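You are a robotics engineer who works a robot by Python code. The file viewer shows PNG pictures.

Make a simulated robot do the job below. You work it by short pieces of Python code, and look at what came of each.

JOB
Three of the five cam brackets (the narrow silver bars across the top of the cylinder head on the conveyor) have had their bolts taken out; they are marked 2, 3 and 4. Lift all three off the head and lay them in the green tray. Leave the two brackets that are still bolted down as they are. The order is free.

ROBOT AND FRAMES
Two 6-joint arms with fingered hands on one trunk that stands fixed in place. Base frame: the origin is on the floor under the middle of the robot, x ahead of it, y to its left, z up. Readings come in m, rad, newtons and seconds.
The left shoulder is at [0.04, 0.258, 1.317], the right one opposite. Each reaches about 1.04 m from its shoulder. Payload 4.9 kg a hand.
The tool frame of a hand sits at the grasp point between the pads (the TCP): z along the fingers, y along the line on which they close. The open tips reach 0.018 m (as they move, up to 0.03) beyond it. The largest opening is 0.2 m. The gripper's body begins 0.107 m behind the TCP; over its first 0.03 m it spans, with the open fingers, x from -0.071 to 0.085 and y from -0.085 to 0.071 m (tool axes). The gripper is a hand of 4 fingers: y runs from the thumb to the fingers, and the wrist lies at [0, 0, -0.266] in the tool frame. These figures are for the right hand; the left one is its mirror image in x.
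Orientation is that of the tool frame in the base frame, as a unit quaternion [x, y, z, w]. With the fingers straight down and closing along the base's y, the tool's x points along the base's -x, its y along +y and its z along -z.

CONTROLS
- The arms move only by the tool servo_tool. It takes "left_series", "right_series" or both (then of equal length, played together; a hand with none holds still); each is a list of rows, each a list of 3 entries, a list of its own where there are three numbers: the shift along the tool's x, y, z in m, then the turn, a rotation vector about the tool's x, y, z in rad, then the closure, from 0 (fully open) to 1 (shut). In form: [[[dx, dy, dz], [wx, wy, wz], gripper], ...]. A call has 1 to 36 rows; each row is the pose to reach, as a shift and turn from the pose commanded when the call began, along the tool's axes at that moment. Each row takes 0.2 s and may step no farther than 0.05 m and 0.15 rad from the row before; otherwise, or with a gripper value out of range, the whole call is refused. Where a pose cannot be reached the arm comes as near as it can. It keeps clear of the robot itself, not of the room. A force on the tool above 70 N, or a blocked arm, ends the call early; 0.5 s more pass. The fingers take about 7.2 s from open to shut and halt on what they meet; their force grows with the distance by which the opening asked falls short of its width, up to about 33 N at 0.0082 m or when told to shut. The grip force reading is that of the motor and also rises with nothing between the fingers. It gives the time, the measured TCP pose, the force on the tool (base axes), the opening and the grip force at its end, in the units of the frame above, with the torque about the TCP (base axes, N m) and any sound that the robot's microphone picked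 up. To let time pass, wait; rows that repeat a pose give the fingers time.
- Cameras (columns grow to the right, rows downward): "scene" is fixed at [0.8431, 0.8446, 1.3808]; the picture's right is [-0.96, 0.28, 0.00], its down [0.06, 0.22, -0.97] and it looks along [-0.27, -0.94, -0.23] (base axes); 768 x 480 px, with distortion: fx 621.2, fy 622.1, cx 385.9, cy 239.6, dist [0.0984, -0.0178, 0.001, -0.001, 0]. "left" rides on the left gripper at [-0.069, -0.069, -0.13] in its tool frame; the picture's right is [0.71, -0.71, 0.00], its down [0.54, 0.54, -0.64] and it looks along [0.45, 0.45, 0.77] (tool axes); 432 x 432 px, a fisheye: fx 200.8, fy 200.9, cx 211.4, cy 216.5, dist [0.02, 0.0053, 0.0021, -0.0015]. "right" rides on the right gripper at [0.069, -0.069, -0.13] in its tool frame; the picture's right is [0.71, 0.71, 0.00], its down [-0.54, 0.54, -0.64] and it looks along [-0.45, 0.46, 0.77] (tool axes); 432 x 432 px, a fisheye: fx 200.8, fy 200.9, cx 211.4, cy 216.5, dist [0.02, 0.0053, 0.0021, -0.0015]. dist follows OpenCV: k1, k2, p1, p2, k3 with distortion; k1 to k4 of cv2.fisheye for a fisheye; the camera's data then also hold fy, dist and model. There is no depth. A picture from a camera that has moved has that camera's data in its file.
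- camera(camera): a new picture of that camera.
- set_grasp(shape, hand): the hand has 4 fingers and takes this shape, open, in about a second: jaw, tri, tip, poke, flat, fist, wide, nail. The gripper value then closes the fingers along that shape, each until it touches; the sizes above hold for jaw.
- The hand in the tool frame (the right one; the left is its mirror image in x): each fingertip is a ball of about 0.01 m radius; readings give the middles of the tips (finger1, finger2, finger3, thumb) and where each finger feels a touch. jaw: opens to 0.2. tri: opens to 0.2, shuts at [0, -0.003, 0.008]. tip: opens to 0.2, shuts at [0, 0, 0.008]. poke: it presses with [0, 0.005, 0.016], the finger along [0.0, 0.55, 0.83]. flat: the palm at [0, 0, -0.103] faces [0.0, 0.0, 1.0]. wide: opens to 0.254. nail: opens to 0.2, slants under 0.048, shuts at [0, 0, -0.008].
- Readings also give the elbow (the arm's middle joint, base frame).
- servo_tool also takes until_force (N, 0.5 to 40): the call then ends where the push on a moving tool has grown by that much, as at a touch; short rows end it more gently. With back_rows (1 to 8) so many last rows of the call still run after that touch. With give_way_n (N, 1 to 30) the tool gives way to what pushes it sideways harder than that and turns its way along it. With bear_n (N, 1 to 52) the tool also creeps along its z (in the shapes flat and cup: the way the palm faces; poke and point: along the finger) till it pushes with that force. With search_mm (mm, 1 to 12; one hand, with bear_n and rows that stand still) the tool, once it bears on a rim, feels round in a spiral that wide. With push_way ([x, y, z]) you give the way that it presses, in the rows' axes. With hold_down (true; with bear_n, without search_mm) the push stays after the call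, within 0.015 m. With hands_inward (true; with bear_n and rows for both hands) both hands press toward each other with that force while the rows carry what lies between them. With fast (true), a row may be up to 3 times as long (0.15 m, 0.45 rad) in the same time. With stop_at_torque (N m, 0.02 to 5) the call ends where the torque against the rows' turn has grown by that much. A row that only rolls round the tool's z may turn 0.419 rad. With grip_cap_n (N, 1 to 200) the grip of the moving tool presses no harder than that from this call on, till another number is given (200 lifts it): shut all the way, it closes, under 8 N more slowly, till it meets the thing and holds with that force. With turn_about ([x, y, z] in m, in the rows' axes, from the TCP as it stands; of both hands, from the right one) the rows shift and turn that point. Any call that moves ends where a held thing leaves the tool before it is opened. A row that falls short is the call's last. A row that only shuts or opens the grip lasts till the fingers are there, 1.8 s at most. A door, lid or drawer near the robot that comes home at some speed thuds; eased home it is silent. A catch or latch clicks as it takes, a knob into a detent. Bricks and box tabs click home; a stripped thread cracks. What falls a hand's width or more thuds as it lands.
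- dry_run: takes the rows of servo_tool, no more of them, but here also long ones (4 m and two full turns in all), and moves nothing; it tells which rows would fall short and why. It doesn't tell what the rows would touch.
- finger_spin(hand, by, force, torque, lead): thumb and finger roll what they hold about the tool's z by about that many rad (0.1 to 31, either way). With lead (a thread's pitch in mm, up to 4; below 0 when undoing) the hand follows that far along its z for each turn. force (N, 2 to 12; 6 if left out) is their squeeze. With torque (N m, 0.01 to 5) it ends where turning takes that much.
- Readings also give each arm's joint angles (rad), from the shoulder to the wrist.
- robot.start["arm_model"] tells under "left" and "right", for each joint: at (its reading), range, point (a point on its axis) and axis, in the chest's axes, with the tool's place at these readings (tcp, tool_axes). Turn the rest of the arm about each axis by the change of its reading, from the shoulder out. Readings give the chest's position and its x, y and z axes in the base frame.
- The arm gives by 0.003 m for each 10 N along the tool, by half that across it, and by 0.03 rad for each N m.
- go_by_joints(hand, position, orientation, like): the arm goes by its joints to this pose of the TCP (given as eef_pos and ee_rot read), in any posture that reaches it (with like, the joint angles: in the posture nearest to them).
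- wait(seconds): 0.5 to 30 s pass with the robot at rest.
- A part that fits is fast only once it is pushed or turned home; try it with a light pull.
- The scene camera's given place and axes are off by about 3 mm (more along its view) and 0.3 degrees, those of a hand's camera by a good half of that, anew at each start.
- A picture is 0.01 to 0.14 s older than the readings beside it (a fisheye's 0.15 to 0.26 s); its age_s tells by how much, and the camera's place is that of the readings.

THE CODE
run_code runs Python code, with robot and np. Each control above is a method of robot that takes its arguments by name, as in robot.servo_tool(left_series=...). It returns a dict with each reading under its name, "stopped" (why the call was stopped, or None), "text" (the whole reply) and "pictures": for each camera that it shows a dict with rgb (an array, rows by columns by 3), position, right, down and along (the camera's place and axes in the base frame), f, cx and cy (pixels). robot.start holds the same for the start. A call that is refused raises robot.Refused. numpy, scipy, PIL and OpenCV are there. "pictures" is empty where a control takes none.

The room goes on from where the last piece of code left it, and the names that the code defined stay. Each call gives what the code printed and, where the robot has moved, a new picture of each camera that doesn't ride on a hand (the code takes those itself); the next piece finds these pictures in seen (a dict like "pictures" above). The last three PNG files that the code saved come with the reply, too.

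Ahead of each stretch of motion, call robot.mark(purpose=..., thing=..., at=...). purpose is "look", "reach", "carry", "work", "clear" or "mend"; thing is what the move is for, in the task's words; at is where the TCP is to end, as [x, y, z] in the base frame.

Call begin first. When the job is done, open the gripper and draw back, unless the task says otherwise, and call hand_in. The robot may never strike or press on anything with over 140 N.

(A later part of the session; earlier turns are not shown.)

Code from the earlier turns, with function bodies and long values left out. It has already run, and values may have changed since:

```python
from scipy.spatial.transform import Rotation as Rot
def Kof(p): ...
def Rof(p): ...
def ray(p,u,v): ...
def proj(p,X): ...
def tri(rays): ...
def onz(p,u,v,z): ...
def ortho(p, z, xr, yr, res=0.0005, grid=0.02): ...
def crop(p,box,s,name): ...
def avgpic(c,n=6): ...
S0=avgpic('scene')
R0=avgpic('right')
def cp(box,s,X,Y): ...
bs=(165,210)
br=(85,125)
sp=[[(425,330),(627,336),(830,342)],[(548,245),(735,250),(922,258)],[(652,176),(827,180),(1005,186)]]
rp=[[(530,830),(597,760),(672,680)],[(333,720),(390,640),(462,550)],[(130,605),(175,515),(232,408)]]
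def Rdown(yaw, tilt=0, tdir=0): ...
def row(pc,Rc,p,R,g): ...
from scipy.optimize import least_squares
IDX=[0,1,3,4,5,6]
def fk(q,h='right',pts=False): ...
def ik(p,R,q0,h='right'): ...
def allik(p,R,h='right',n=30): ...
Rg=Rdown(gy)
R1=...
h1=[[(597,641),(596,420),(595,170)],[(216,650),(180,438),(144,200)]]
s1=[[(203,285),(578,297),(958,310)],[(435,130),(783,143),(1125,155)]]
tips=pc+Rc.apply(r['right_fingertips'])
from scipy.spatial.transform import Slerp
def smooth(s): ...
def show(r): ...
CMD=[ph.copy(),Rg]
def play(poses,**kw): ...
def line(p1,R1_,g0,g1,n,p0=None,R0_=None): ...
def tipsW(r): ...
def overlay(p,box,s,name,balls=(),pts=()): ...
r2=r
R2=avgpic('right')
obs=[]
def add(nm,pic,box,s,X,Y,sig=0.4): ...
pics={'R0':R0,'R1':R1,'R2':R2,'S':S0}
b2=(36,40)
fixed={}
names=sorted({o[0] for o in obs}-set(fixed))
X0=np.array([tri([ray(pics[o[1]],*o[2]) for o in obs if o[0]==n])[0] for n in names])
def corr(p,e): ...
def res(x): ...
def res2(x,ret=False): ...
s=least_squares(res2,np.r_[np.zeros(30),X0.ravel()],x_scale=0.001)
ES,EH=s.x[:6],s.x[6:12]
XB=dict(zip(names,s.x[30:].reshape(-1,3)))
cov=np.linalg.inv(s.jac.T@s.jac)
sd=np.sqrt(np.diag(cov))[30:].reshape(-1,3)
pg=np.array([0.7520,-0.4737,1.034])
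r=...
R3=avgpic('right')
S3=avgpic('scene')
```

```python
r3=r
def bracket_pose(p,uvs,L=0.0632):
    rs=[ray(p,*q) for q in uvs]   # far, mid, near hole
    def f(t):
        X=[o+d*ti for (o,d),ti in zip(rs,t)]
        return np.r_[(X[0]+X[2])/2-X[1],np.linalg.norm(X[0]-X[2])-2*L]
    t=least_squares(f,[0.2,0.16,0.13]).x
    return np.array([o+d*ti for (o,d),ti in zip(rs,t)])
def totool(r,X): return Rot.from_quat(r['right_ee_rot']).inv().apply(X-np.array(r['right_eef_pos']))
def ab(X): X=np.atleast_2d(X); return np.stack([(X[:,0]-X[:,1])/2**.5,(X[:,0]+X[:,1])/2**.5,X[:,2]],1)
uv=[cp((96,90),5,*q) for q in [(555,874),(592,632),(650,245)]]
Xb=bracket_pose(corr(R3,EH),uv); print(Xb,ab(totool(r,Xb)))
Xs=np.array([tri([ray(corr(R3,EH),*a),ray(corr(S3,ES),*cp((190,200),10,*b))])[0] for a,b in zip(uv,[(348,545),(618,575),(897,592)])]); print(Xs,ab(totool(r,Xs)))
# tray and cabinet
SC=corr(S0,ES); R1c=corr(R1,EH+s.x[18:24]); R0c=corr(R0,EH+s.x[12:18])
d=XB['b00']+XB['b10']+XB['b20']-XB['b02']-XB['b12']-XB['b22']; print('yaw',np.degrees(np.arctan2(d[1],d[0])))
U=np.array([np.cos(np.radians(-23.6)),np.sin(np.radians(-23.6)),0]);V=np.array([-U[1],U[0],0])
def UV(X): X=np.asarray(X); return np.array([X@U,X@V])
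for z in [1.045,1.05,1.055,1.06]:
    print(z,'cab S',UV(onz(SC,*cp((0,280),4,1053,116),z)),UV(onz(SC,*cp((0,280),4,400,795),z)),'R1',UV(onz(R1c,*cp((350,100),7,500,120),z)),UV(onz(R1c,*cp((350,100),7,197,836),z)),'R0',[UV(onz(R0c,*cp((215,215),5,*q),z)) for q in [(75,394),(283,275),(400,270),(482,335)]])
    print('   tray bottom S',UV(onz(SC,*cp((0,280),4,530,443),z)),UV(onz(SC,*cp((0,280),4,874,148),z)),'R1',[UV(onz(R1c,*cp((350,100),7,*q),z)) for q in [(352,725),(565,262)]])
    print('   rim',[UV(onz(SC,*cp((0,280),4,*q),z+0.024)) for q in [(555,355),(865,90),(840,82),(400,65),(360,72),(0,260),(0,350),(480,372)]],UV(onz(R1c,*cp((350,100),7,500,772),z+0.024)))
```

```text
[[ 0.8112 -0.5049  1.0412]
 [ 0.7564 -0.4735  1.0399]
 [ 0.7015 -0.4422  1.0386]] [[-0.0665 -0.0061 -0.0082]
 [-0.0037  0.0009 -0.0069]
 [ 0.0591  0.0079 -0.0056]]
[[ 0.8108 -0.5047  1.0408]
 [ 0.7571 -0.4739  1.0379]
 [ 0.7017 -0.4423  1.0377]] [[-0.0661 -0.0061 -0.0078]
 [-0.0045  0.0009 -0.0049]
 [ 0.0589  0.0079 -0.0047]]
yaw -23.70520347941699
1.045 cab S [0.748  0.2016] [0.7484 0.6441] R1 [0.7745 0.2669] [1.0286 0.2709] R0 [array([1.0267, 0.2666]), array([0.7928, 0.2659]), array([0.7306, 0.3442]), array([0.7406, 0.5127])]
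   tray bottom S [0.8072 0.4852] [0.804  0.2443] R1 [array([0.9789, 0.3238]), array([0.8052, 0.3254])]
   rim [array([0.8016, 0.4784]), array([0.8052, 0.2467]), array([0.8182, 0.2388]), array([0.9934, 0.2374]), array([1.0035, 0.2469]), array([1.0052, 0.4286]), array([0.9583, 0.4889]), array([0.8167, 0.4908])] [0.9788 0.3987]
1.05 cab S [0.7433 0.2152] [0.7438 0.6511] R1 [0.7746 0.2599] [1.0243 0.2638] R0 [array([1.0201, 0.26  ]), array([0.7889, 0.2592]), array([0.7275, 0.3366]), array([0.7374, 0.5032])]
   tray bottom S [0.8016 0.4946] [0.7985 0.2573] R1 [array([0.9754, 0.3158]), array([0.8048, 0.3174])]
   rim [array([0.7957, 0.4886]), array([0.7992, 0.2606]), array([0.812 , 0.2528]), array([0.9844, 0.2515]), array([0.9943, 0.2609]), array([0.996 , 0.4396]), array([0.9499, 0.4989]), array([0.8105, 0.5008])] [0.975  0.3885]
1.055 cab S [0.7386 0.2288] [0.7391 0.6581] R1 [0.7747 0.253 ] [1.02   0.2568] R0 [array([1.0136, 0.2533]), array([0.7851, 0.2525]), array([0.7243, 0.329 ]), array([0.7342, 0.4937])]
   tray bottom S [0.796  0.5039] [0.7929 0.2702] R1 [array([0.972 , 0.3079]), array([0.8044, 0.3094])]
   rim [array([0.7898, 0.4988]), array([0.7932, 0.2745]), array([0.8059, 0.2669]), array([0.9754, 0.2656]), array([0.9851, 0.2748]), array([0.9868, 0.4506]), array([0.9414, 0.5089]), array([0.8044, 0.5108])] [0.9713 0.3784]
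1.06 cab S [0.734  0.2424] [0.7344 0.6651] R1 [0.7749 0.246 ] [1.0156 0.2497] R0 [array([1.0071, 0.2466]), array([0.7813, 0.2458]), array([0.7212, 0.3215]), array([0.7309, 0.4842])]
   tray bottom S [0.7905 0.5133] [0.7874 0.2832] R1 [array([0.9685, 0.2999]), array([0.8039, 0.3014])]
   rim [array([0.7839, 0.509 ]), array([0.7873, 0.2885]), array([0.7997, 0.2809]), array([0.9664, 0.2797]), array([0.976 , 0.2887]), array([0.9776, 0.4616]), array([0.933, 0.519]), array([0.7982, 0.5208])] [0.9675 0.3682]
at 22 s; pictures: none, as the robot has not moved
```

```python
R3c=corr(R3,EH);S3c=corr(S3,ES)
for nm,a,b in [('thPIP',(235,470),(912,358)),('thDIP',(460,485),(797,515)),('f2PIP',(912,935),(397,437)),('f2DIP',(798,712),(497,594))]:
    X,e=tri([ray(R3c,*cp((96,90),5,*a)),ray(S3c,*cp((190,200),10,*b))]); print(nm,totool(r3,X),e[0])
def hand_spheres(dr=0):
    S=[]
    for d in [(1,0),(0,1),(-1,0),(0,-1)]:
        ch=[(0.055,-0.118,0.024),(0.055,-0.099,0.014),(0.055+dr*.6,-0.042,0.0155),(0.034+dr*.95,-0.009,0.013),(0.021+dr,0.004,0.0115)]
        for c0,c1 in zip(ch[:-1],ch[1:]):
            for s_ in (0,.5): 
                c=np.array(c0)*(1-s_)+np.array(c1)*s_; S.append([c[0]*d[0],c[0]*d[1],c[1],c[2]])
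        c=ch[-1];S.append([c[0]*d[0],c[0]*d[1],c[1],c[2]])
    S.append([0.075,-0.075,-0.14,0.025])
    return np.array(S)
HS=hand_spheres()
ZF,ZR=1.064,1.088; TU=(0.785,0.966);TV=(0.292,0.525)
def rimdist(P):
    u=P@U;v=P@V
    du=np.minimum(u-TU[0],TU[1]-u);dv=np.minimum(v-TV[0],TV[1]-v)
    h=np.where((du>0)&(dv>0),np.minimum(du,dv),np.hypot(np.minimum(du,0),np.minimum(dv,0)))
    return np.hypot(h,np.maximum(P[:,2]-ZR,0))
def place_R(phi,t,pit):
    # phi: heading of the lean from U toward V; t: roll about the bracket; pit: camera end raised
    hd=np.radians(-23.6)+phi
    R=Rdown(hd-np.pi/2-np.pi/4,t,hd)
    return Rot.from_rotvec(np.array([np.cos(hd),np.sin(hd),0])*pit)*R
def brk_corners(Xt):
    c=(Xt[0]+Xt[2])/2; ax=Xt[2]-Xt[0]; ax/=np.linalg.norm(ax); lat=np.cross([0,0,1],ax); lat/=np.linalg.norm(lat); dn=np.cross(ax,lat)
    return np.array([c+ax*i*0.072+lat*j*0.008+dn*k*0.021 for i in(-1,1) for j in(-1,1) for k in (0,1)])
BC=brk_corners(totool(r3,Xs))
qp=np.array([1.16,-0.27,0,0.6,0.2,-1.1,1.0])
def evalp(u,v,phi,t,pit,BC):
    R=place_R(*np.radians([phi,t,pit])); H=R.apply(HS[:,:3]); B=R.apply(BC)
    lo=min((H[:,2]-HS[:,3]).min(),B[:,2].min()); p=u*U+v*V+[0,0,ZF-lo]
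    q,e=ik(p,R,qp); B=B+p
    print((u,v,phi,t,pit),'p',p,'elbow %.2f q2 %.2f e %.4f'%(q[3],q[1],e),'rimclear %.3f'%(rimdist(H+p)-HS[:,3]).min(),'brk low %.3f com %.3f'%(B[:,2].min()-ZF,B[:,2].mean()-ZF),'margins u %.3f %.3f v %.3f'%((B@U).min()-TU[0],TU[1]-(B@U).max(),(B@V).min()-TV[0]))
    return p,R
for a in [(0.850,0.376,35,40,5),(0.877,0.392,35,48,6),(0.904,0.408,35,58,8),(0.836,0.380,22,40,7),(0.870,0.380,22,47,9),(0.904,0.380,22,56,10),(0.904,0.380,22,54,10),(0.842,0.379,28,40,6),(0.876,0.381,28,47,8),(0.910,0.383,28,56,9)]: evalp(*a,BC)
```

```text
thPIP [ 0.0103 -0.0609 -0.0454] 0.0005279892035513236
thDIP [ 0.0084 -0.0328 -0.0144] 0.0006417004659256065
f2PIP [ 0.0139  0.0582 -0.0467] 0.0007321700652620194
f2DIP [ 0.0126  0.0381 -0.0098] 0.0007087025189467285
(0.85, 0.376, 35, 40, 5) p [0.9294 0.0043 1.0901] elbow 0.59 q2 -0.30 e 0.0000 rimclear -0.002 brk low 0.000 com 0.023 margins u 0.024 0.065 v 0.014
(0.877, 0.392, 35, 48, 6) p [0.9606 0.0081 1.0916] elbow 0.52 q2 -0.29 e 0.0000 rimclear 0.008 brk low 0.000 com 0.025 margins u 0.051 0.038 v 0.031
(0.904, 0.408, 35, 58, 8) p [0.9917 0.012  1.0958] elbow 0.41 q2 -0.28 e 0.0000 rimclear 0.010 brk low 0.002 com 0.030 margins u 0.077 0.010 v 0.048
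(0.836, 0.38, 22, 40, 7) p [0.9182 0.0135 1.0926] elbow 0.65 q2 -0.36 e 0.0000 rimclear -0.006 brk low 0.000 com 0.025 margins u 0.024 0.094 v 0.014
(0.87, 0.38, 22, 47, 9) p [ 0.9494 -0.0001  1.0953] elbow 0.62 q2 -0.33 e 0.0000 rimclear 0.007 brk low 0.000 com 0.029 margins u 0.057 0.059 v 0.015
(0.904, 0.38, 22, 56, 10) p [ 0.9805 -0.0137  1.0964] elbow 0.57 q2 -0.31 e 0.0000 rimclear 0.008 brk low 0.000 com 0.030 margins u 0.091 0.024 v 0.015
(0.904, 0.38, 22, 54, 10) p [ 0.9805 -0.0137  1.0965] elbow 0.52 q2 -0.31 e 0.0000 rimclear 0.009 brk low 0.000 com 0.030 margins u 0.091 0.024 v 0.015
(0.842, 0.379, 28, 40, 6) p [0.9233 0.0102 1.0913] elbow 0.63 q2 -0.33 e 0.0000 rimclear -0.005 brk low 0.000 com 0.024 margins u 0.023 0.081 v 0.014
(0.876, 0.381, 28, 47, 8) p [ 0.9553 -0.0016  1.0941] elbow 0.59 q2 -0.30 e 0.0000 rimclear 0.010 brk low 0.000 com 0.027 margins u 0.057 0.046 v 0.017
(0.91, 0.383, 28, 56, 9) p [ 0.9872 -0.0134  1.0955] elbow 0.52 q2 -0.28 e 0.0000 rimclear 0.006 brk low 0.000 com 0.029 margins u 0.091 0.011 v 0.020
at 22 s; pictures: none, as the robot has not moved
```

```python
for a in [(0.905,0.388,28,50,6),(0.875,0.382,28,41,5),(0.845,0.378,28,33,4)]: evalp(*a,BC)
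pl=pg+[0,0,0.06]
robot.mark(purpose='carry',thing='first loose cam bracket',at=pl.tolist())
r=play(line(pl,Rg,1,1,8)); show(r); r4=r
R4=avgpic('right');S4=avgpic('scene')
overlay(R4,(96,90,336,290),5,'a.png'); overlay(corr(S4,ES),(190,190,310,290),10,'b.png')
```

```text
(0.905, 0.388, 28, 50, 6) p [ 0.9846 -0.0068  1.0921] elbow 0.17 q2 -0.29 e 0.0029 rimclear 0.013 brk low 0.000 com 0.026 margins u 0.086 0.016 v 0.024
(0.875, 0.382, 28, 41, 5) p [ 0.9548 -0.0003  1.0901] elbow 0.17 q2 -0.30 e 0.0031 rimclear 0.009 brk low 0.000 com 0.023 margins u 0.056 0.048 v 0.017
(0.845, 0.378, 28, 33, 4) p [0.9257 0.0081 1.0883] elbow 0.17 q2 -0.31 e 0.0059 rimclear -0.002 brk low 0.000 com 0.021 margins u 0.026 0.079 v 0.013
stopped None
time_s 23.6
right_eef_pos [0.7527, -0.4747, 1.0939]
right_ee_rot [0.562, 0.827, -0.001, 0.001]
right_ft_force [-0.5, 0.1, -0.5]
right_torque [0.01, -0.02, -0.02]
right_grip_width 0.0234
right_finger_force 19.7
right_fingertips [[0.0164, 0.0046, 0.0058], [0.0052, 0.0165, 0.0058], [-0.0168, -0.0031, 0.0035], [-0.0003, -0.0178, 0.0052]]
right_joint angles [1.239, 0.316, 0.0, 0.726, 1.175, -2.604, 0.435]
>> right_touch: [[0.0129, 0.0006, 0.0064], [-0.0001, 0.0123, 0.0051], [-0.0126, 0.0008, 0.0038], [0.0033, -0.0137, 0.0066]]
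>> right joints allow a turn about the tool's z of: [2.443, -3.316]
at 24 s; pictures: scene, a.png, b.png
```

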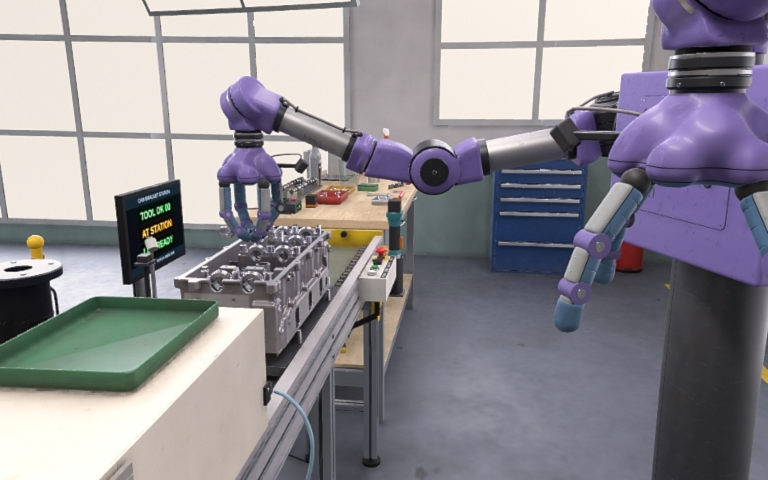

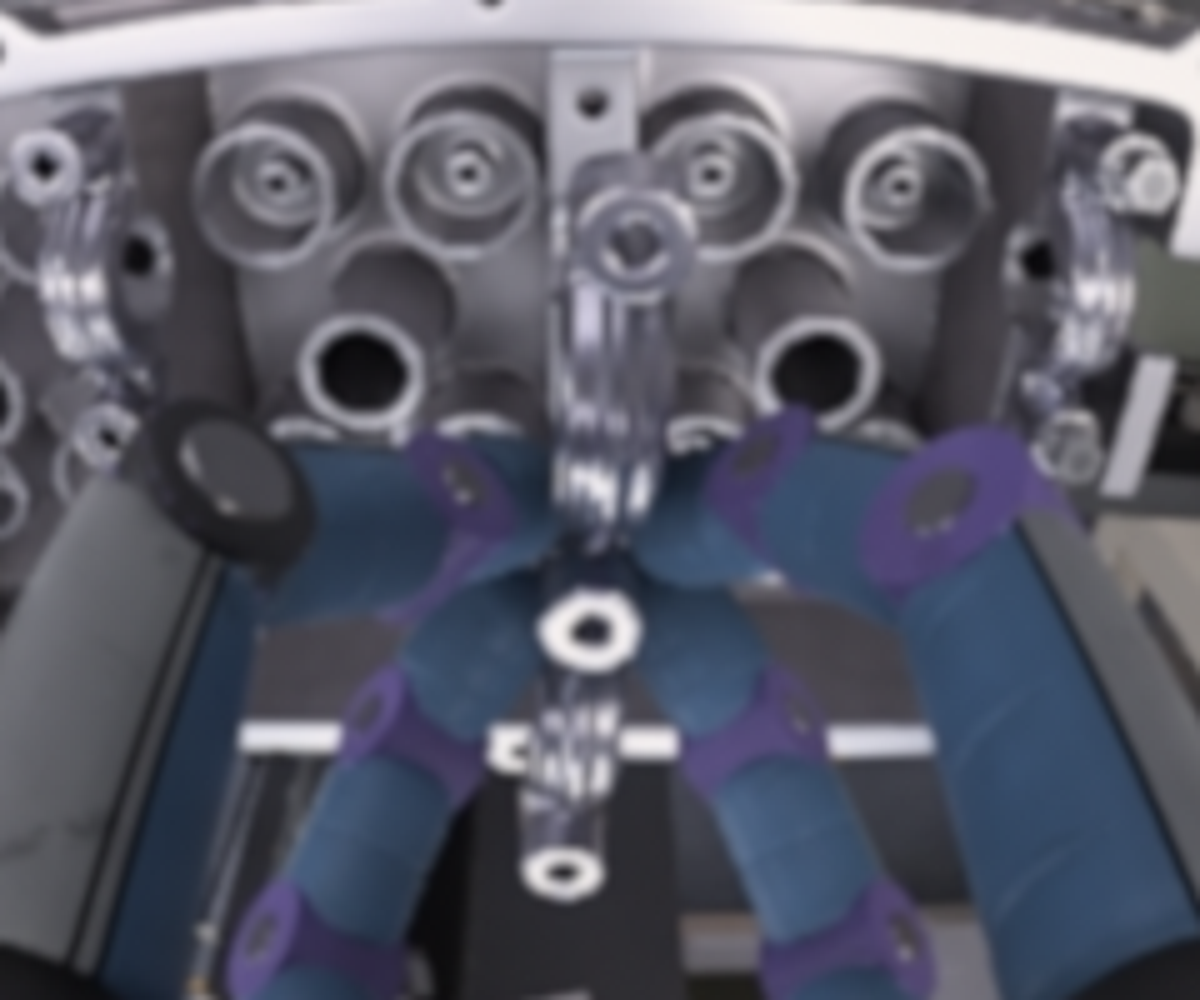

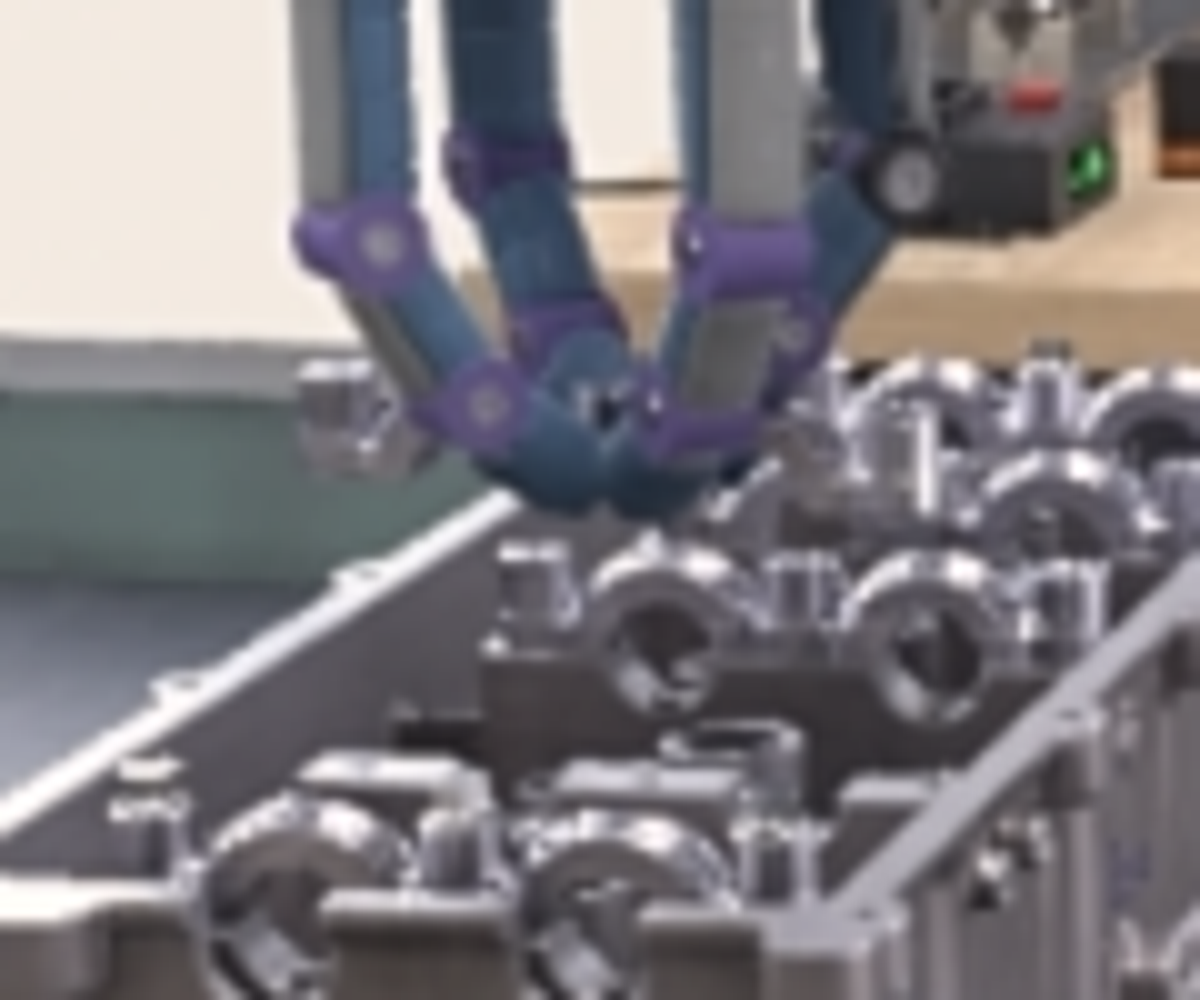

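```python
BC=brk_corners(totool(r4,bracket_pose(corr(R4,EH),[cp((96,90),5,*q) for q in [(563,872),(590,630),(634,243)]])))
pA,RA=evalp(0.906,0.385,28,55,7,BC)
def bez(ctrl,s):
    c=[np.array(x,float) for x in ctrl]
    while len(c)>1: c=[a+(b-a)*s for a,b in zip(c[:-1],c[1:])]
    return c[0]
def curve(ctrl,Ra,Rb,g0,g1,n,r0=0.0,r1=1.0,gs=(0,1)):
    sl=Slerp([0,1],Rot.concatenate([Ra,Rb])); out=[]
    ss=np.linspace(0,1,400); P_=np.array([bez(ctrl,x) for x in ss]); L=np.r_[0,np.cumsum(np.linalg.norm(np.diff(P_,axis=0),axis=1))]; L/=L[-1]
    for i in range(1,n+1):
        f=smooth(i/n); x=np.interp(f,L,ss)
        out.append((bez(ctrl,x),sl(np.clip((f-r0)/(r1-r0),0,1)),g0+(g1-g0)*np.clip((i/n-gs[0])/(gs[1]-gs[0]),0,1)))
    return out
def check(poses,q,B=None,H=None,verbose=True):
    H=HS if H is None else H
    pp,Rp=CMD
    for p,R,g in poses:
        q,e=ik(p,R,q); W=R.apply(H[:,:3])+p
        lo=(W[:,2]-H[:,3]).min()
        if B is not None: lo=min(lo,(R.apply(B)+p)[:,2].min())
        if verbose: print(p,q[IDX].round(2),'e%.4f step %.3f %.3f low %.3f rim %.3f g %.2f'%(e,np.linalg.norm(p-pp),(R*Rp.inv()).magnitude(),lo,(rimdist(W)-H[:,3]).min(),g))
        pp,Rp=p,R
    t=robot.dry_run(right_series=[row(CMD[0],CMD[1],*x) for x in poses])['text']; print(t); return t
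hA=pA+[-0.004,0,0.05]
path=curve([CMD[0],CMD[0]+[0.02,0.03,0.09],hA+[-0.05,-0.14,0.06],hA],CMD[1],RA,1,1,20,0.03,1.0)
t=check(path,np.array(r['right_joint angles']),BC)
```

```text
(0.906, 0.385, 28, 55, 7) p [ 0.9844 -0.0099  1.0944] elbow 0.50 q2 -0.29 e 0.0000 rimclear 0.008 brk low 0.005 com 0.030 margins u 0.085 0.013 v 0.024
[ 0.7529 -0.4723  1.0976] [ 1.26  0.31  0.7   1.16 -2.59  0.43] e0.0000 step 0.004 0.000 low 1.081 rim 0.372 g 1.00
[ 0.7561 -0.4672  1.1071] [ 1.28  0.3   0.68  1.15 -2.6   0.43] e0.0000 step 0.011 0.000 low 1.091 rim 0.368 g 1.00
[ 0.7624 -0.4563  1.1197] [ 1.3   0.29  0.68  1.18 -2.6   0.49] e0.0000 step 0.018 0.046 low 1.103 rim 0.358 g 1.00
[ 0.772  -0.4393  1.1327] [ 1.31  0.28  0.69  1.2  -2.59  0.55] e0.0000 step 0.024 0.065 low 1.115 rim 0.342 g 1.00
[ 0.7845 -0.4167  1.1447] [ 1.32  0.26  0.71  1.2  -2.55  0.61] e0.0000 step 0.028 0.079 low 1.126 rim 0.321 g 1.00
[ 0.7992 -0.3896  1.155 ] [ 1.32  0.24  0.73  1.19 -2.49  0.67] e0.0000 step 0.033 0.090 low 1.135 rim 0.296 g 1.00
[ 0.8155 -0.3589  1.1635] [ 1.31  0.21  0.76  1.17 -2.41  0.72] e0.0000 step 0.036 0.099 low 1.143 rim 0.268 g 1.00
[ 0.833  -0.3256  1.17  ] [ 1.3   0.17  0.8   1.12 -2.31  0.78] e0.0000 step 0.038 0.106 low 1.149 rim 0.236 g 1.00
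[ 0.8512 -0.2904  1.1747] [ 1.28  0.13  0.83  1.06 -2.2   0.83] e0.0000 step 0.040 0.111 low 1.153 rim 0.202 g 1.00
[ 0.8696 -0.2542  1.1775] [ 1.26  0.08  0.86  0.98 -2.08  0.87] e0.0000 step 0.041 0.113 low 1.154 rim 0.170 g 1.00
[ 0.8877 -0.2178  1.1785] [ 1.24  0.03  0.88  0.88 -1.95  0.92] e0.0000 step 0.041 0.113 low 1.155 rim 0.137 g 1.00
[ 0.9052 -0.1819  1.1778] [ 1.22 -0.03  0.89  0.78 -1.82  0.96] e0.0000 step 0.040 0.111 low 1.154 rim 0.110 g 1.00
[ 0.9216 -0.1475  1.1755] [ 1.2  -0.08  0.88  0.66 -1.68  1.01] e0.0000 step 0.038 0.106 low 1.151 rim 0.081 g 1.00
[ 0.9365 -0.1152  1.1717] [ 1.19 -0.13  0.86  0.55 -1.54  1.05] e0.0000 step 0.036 0.099 low 1.147 rim 0.061 g 1.00
[ 0.9497 -0.0858  1.1668] [ 1.18 -0.18  0.82  0.43 -1.41  1.11] e0.0000 step 0.033 0.090 low 1.141 rim 0.053 g 1.00
[ 0.9606 -0.0602  1.161 ] [ 1.19 -0.22  0.77  0.32 -1.29  1.16] e0.0000 step 0.028 0.079 low 1.134 rim 0.046 g 1.00
[ 0.9693 -0.0392  1.1551] [ 1.19 -0.26  0.71  0.22 -1.18  1.22] e0.0000 step 0.024 0.065 low 1.127 rim 0.043 g 1.00
[ 0.9754 -0.0233  1.1497] [ 1.21 -0.28  0.65  0.14 -1.09  1.27] e0.0000 step 0.018 0.049 low 1.120 rim 0.038 g 1.00
[ 0.9791 -0.0134  1.1458] [ 1.22 -0.29  0.61  0.09 -1.04  1.31] e0.0000 step 0.011 0.031 low 1.116 rim 0.038 g 1.00
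[ 0.9804 -0.0099  1.1444] [ 1.22 -0.3   0.59  0.07 -1.02  1.32] e0.0000 step 0.004 0.011 low 1.114 rim 0.039 g 1.00
every row is in reach
right fingertips at the last pose, as now bent (base frame): [[0.994, -0.002, 1.155], [0.995, -0.019, 1.152], [0.976, -0.017, 1.13], [0.977, 0.004, 1.132]]
at 24 s; pictures: scene
```

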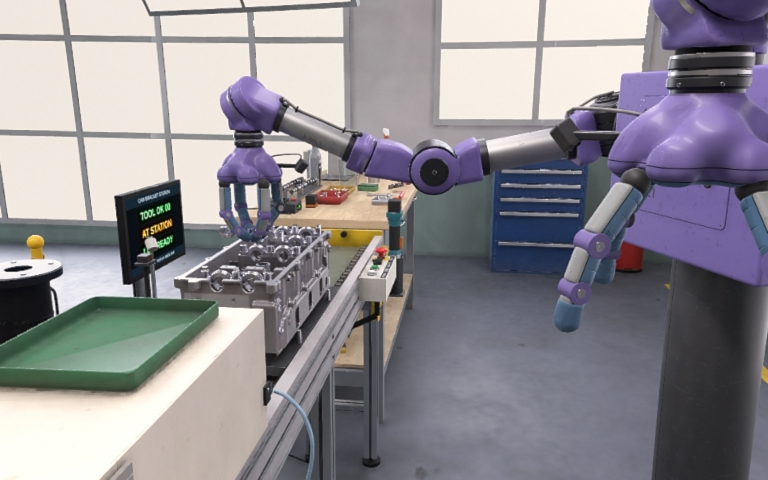

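```python
robot.mark(purpose='carry',thing='first loose cam bracket to the green tray',at=pA.tolist())
r=play(path); show(r); r5=r
R5=avgpic('right');S5=avgpic('scene')
def traypts(z): 
    return [u*U+v*V+[0,0,z] for u in np.linspace(*TU,10) for v in TV]+[u*U+v*V+[0,0,z] for v in np.linspace(*TV,12) for u in TU]
overlay(corr(R5,EH),(0,0,432,432),3,'a.png',pts=traypts(ZR)); overlay(corr(S5,ES),(0,170,330,410),4,'b.png',tipsW(r),traypts(ZR))
```

```text
stopped None
time_s 28.1
right_eef_pos [0.9809, -0.0096, 1.1454]
right_ee_rot [0.815, 0.344, 0.452, 0.11]
right_ft_force [0.1, 0.4, -0.7]
right_torque [0.05, 0.01, -0.03]
right_grip_width 0.0238
right_finger_force 19.6
right_fingertips [[0.0164, 0.0046, 0.0058], [0.002, 0.0166, 0.0065], [-0.0168, -0.0031, 0.0035], [-0.0003, -0.0178, 0.0052]]
right_joint angles [1.216, -0.302, 0.0, 0.604, 0.061, -1.014, 1.326]
>> right_touch: [[0.012, 0.0004, 0.0048], [0.0001, 0.0117, 0.0056], [-0.0114, 0.0016, 0.005], [0.0051, -0.0126, 0.006]]
>> right joints allow a turn about the tool's z of: [1.571, -4.189]
at 28 s; pictures: scene, a.png, b.png
```

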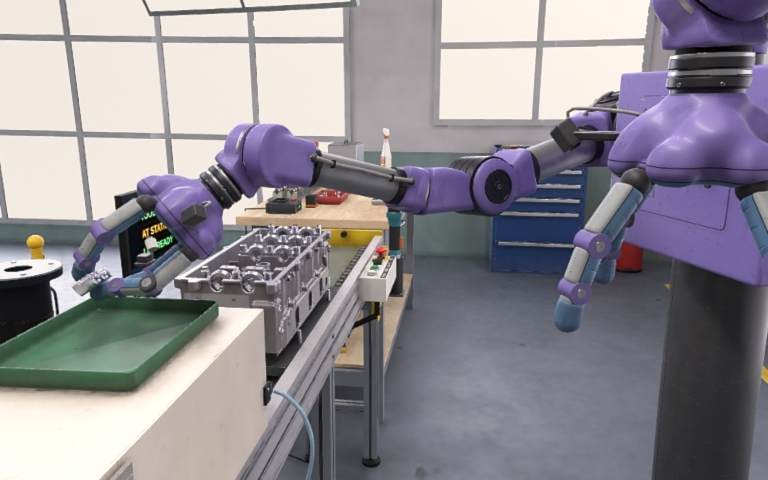

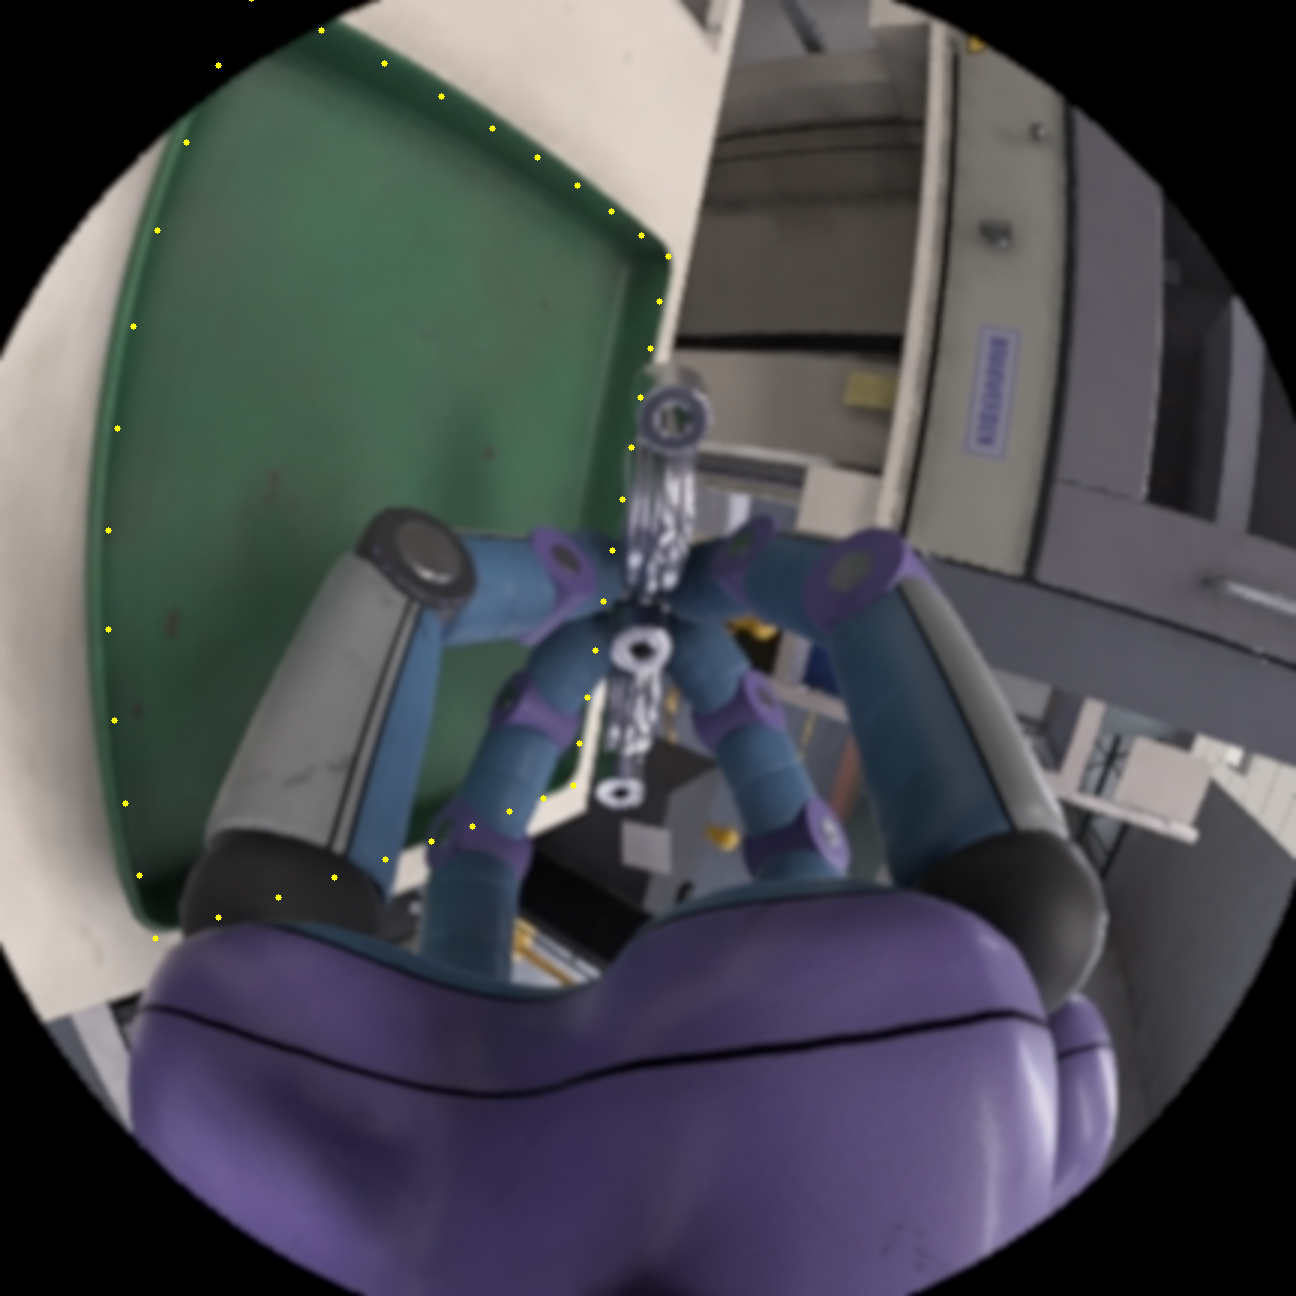

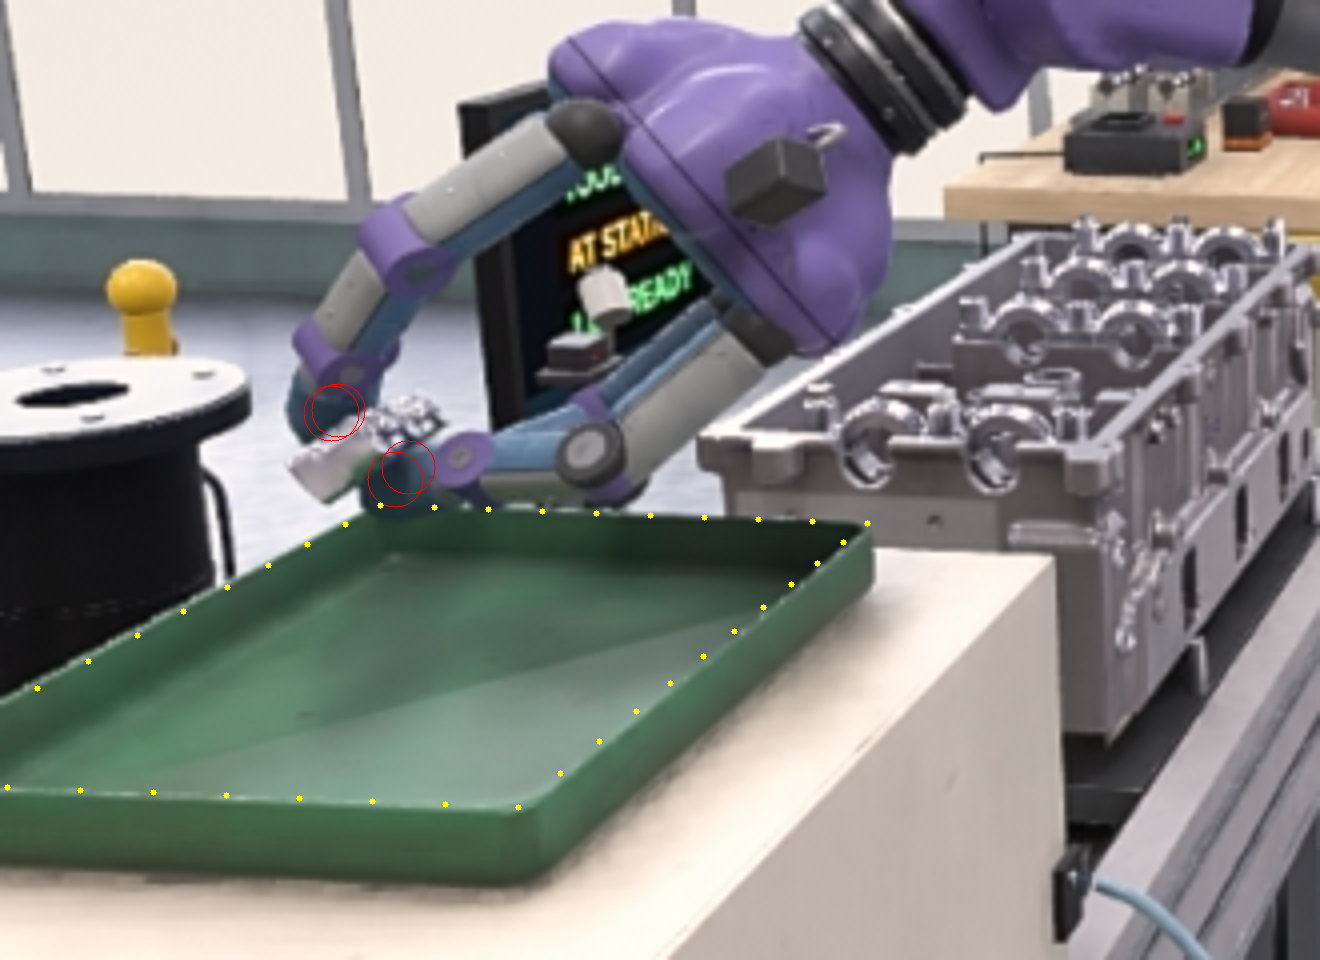

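```python
R5c=corr(R5,EH)
for z in [1.086,1.088,1.09]:
    print(z,[UV(onz(R5c,*cp((0,0),3,*q),z)) for q in [(103,560),(125,320),(160,925),(545,805),(440,72),(620,205),(662,300),(612,570)]])
BC=brk_corners(totool(r5,bracket_pose(R5c,[cp((0,0),3,*q) for q in [(620,792),(641,650),(676,418)]])))
print(ab(BC))
TU=(0.783,0.967);TV=(0.294,0.529)
pA,RA=evalp(0.905,0.388,28,55,7,BC)
hd=np.radians(-23.6+28);Hd=np.array([np.cos(hd),np.sin(hd),0])
for dr,back,up in [(0,0,0),(0.01,0,0.006),(0.015,0.01,0.01),(0.02,0.02,0.014),(0.02,0.03,0.02),(0.02,0.04,0.03),(0.02,0.05,0.05)]:
    H=hand_spheres(dr);W=RA.apply(H[:,:3])+pA-Hd*back+[0,0,up]
    print(dr,back,up,'floor %.4f rim %.4f'%((W[:,2]-H[:,3]).min()-ZF,(rimdist(W)-H[:,3]).min()))
```

```text
1.086 [array([0.7842, 0.3913]), array([0.7831, 0.4417]), array([0.7878, 0.2941]), array([0.9507, 0.2858]), array([0.8433, 0.5338]), array([0.9322, 0.5316]), array([0.9709, 0.5064]), array([0.971 , 0.3892])]
1.088 [array([0.784 , 0.3916]), array([0.7829, 0.4413]), array([0.7875, 0.2958]), array([0.9481, 0.2876]), array([0.8422, 0.5321]), array([0.9299, 0.53  ]), array([0.9681, 0.5051]), array([0.9682, 0.3896])]
1.09 [array([0.7837, 0.3919]), array([0.7826, 0.4409]), array([0.7872, 0.2974]), array([0.9456, 0.2894]), array([0.8412, 0.5305]), array([0.9276, 0.5284]), array([0.9653, 0.5038]), array([0.9654, 0.3899])]
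[[-0.0725 -0.0143 -0.007 ]
 [-0.0724 -0.0142  0.014 ]
 [-0.0743  0.0016 -0.007 ]
 [-0.0741  0.0017  0.014 ]
 [ 0.0706  0.0015 -0.0082]
 [ 0.0708  0.0015  0.0128]
 [ 0.0688  0.0174 -0.0082]
 [ 0.069   0.0174  0.0128]]
(0.905, 0.388, 28, 55, 7) p [ 0.9846 -0.0068  1.0944] elbow 0.48 q2 -0.30 e 0.0000 rimclear 0.009 brk low 0.002 com 0.030 margins u 0.084 0.017 v 0.025
0 0 0 floor 0.0000 rim 0.0089
0.01 0 0.006 floor -0.0003 rim 0.0091
0.015 0.01 0.01 floor 0.0006 rim 0.0070
0.02 0.02 0.014 floor 0.0014 rim 0.0003
0.02 0.03 0.02 floor 0.0074 rim -0.0029
0.02 0.04 0.03 floor 0.0174 rim 0.0017
0.02 0.05 0.05 floor 0.0374 rim 0.0201
at 28 s; pictures: none, as the robot has not moved
```

```python
TV=(0.291,0.530)
robot.mark(purpose='carry',thing='first loose cam bracket to the green tray',at=pA.tolist())
p0_=CMD[0].copy()
path=[(p0_+(pA+[0,0,0.009]-p0_)*i/9,RA,1) for i in range(1,10)]+[(pA+[0,0,0.009-0.002*i],RA,1) for i in range(1,10)]
r=play(path,until_force=2.5); show(r); r6=r
R6=avgpic('right');S6=avgpic('scene')
overlay(corr(R6,EH),(0,40,360,360),3,'a.png'); overlay(corr(S6,ES),(30,230,250,380),6,'b.png')
```

```text
stopped stopped in row 13 (right hand): the force on the tool changed by as much as was asked; the commanded pose now lies on the row's line, as far along as the tool got
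time_s 31.3
right_eef_pos [0.984, -0.0053, 1.0988]
right_ee_rot [0.815, 0.344, 0.452, 0.11]
right_ft_force [-1.1, -0.2, 1.8]
right_torque [-0.03, 0.04, 0.04]
right_grip_width 0.0239
right_finger_force 20.0
right_fingertips [[0.0164, 0.0046, 0.0058], [0.002, 0.0166, 0.0065], [-0.0168, -0.0031, 0.0035], [-0.0003, -0.0178, 0.0052]]
right_joint angles [1.208, -0.298, 0.0, 0.504, 0.005, -0.89, 1.314]
>> right_touch: [[0.0129, 0.0012, 0.0063], [-0.0011, 0.0119, 0.0054], [-0.0119, 0.0004, 0.0052], [0.0041, -0.0129, 0.0061]]
>> right joints allow a turn about the tool's z of: [1.571, -4.189]
>> stopped in row 13 (right hand): the force on the tool changed by as much as was asked; the commanded pose now lies on the row's line, as far along as the tool got
at 31 s; pictures: scene, a.png, b.png
```

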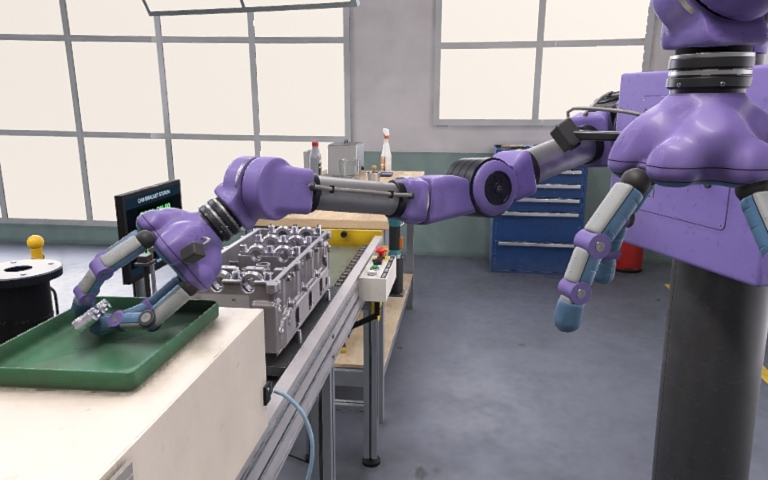

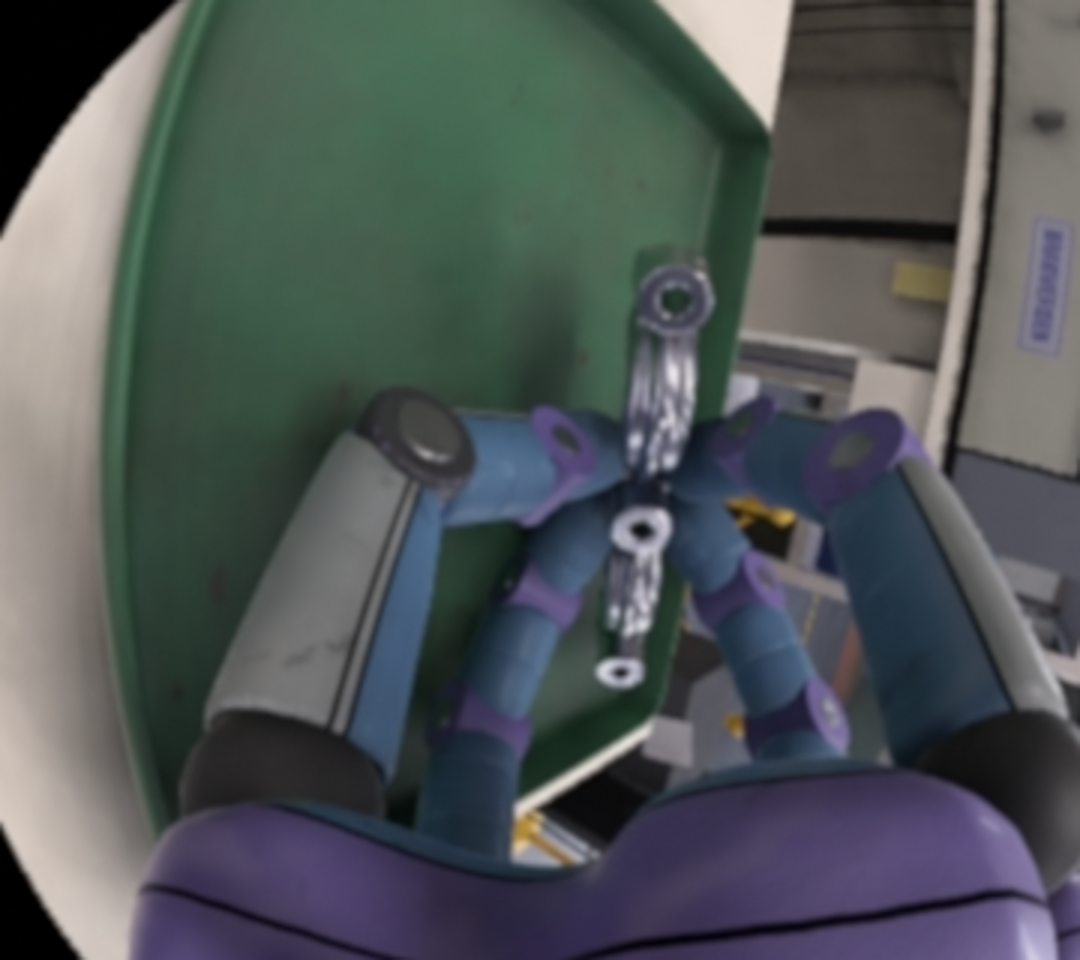

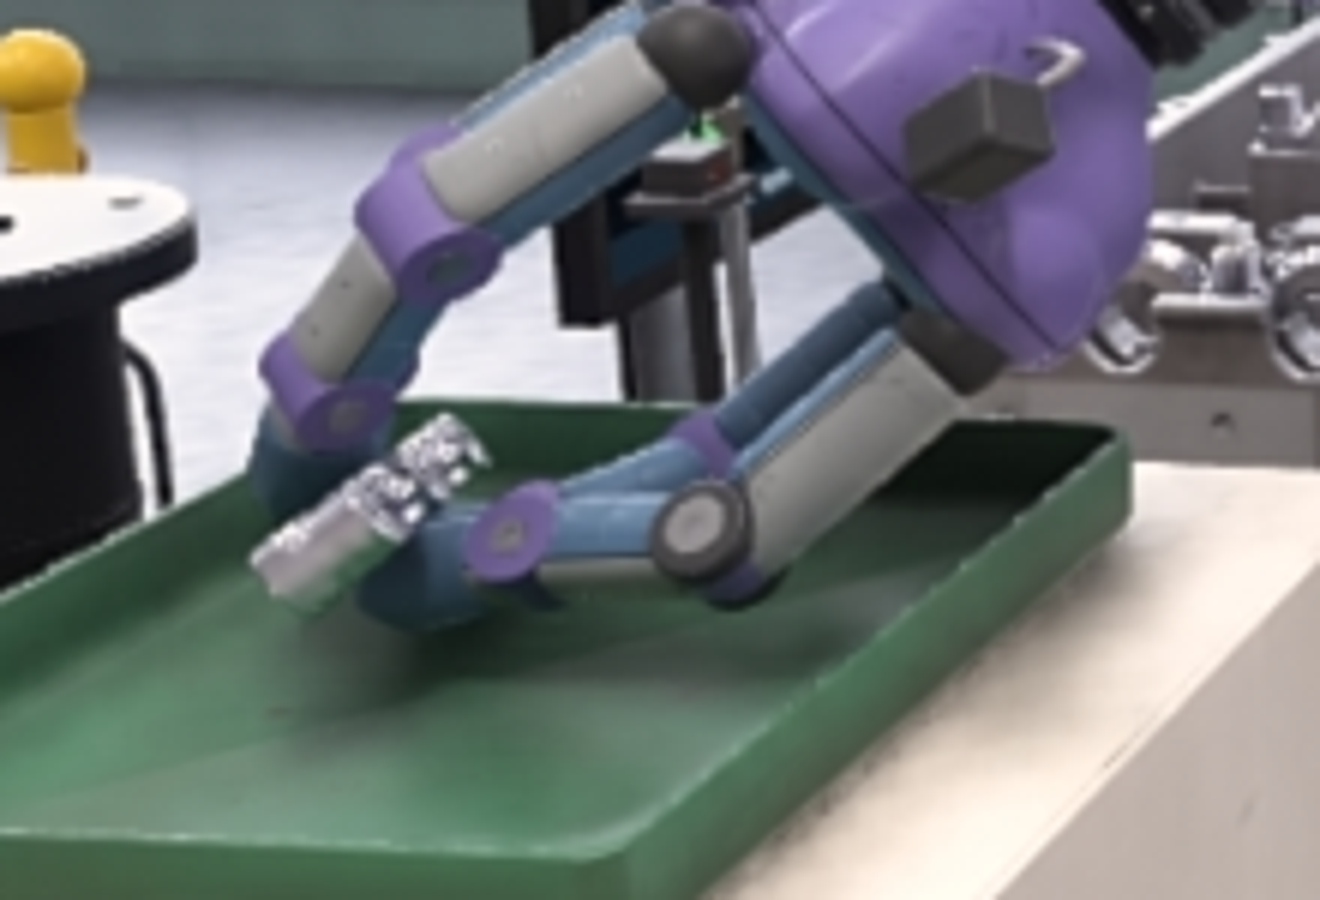

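```python
p0_=np.array([pA[0],pA[1],1.0985]); CMD[:]=[p0_.copy(),RA]
rel=[(0.88,0.001,0),(0.86,0.0025,0.001),(0.84,0.004,0.002),(0.82,0.0055,0.004),(0.80,0.007,0.007),(0.78,0.0085,0.011),(0.78,0.0095,0.015)]
path=[(p0_-Hd*b+[0,0,u],RA,g) for g,u,b in rel]
robot.mark(purpose='clear',thing='first loose cam bracket in the green tray',at=path[-1][0].tolist())
r=play(path); show(r); r7=r
R7=avgpic('right');S7=avgpic('scene')
overlay(corr(R7,EH),(0,40,360,360),3,'a.png'); overlay(corr(S7,ES),(30,230,250,380),6,'b.png')
```

```text
stopped None
time_s 33.1
right_eef_pos [0.9693, -0.0102, 1.11]
right_ee_rot [0.815, 0.343, 0.453, 0.11]
right_ft_force [0.4, 1.2, 0.2]
right_torque [0.01, 0.05, -0.02]
right_grip_width 0.0441
right_finger_force 0.1
right_fingertips [[0.0321, 0.0, 0.0083], [0.0002, 0.0325, 0.0076], [-0.0323, -0.0007, 0.0081], [-0.0001, -0.0319, 0.0073]]
right_joint angles [1.108, -0.311, 0.0, 0.71, 0.04, -1.014, 1.309]
>> right joints allow a turn about the tool's z of: [1.571, -4.189]
at 33 s; pictures: scene, a.png, b.png
```

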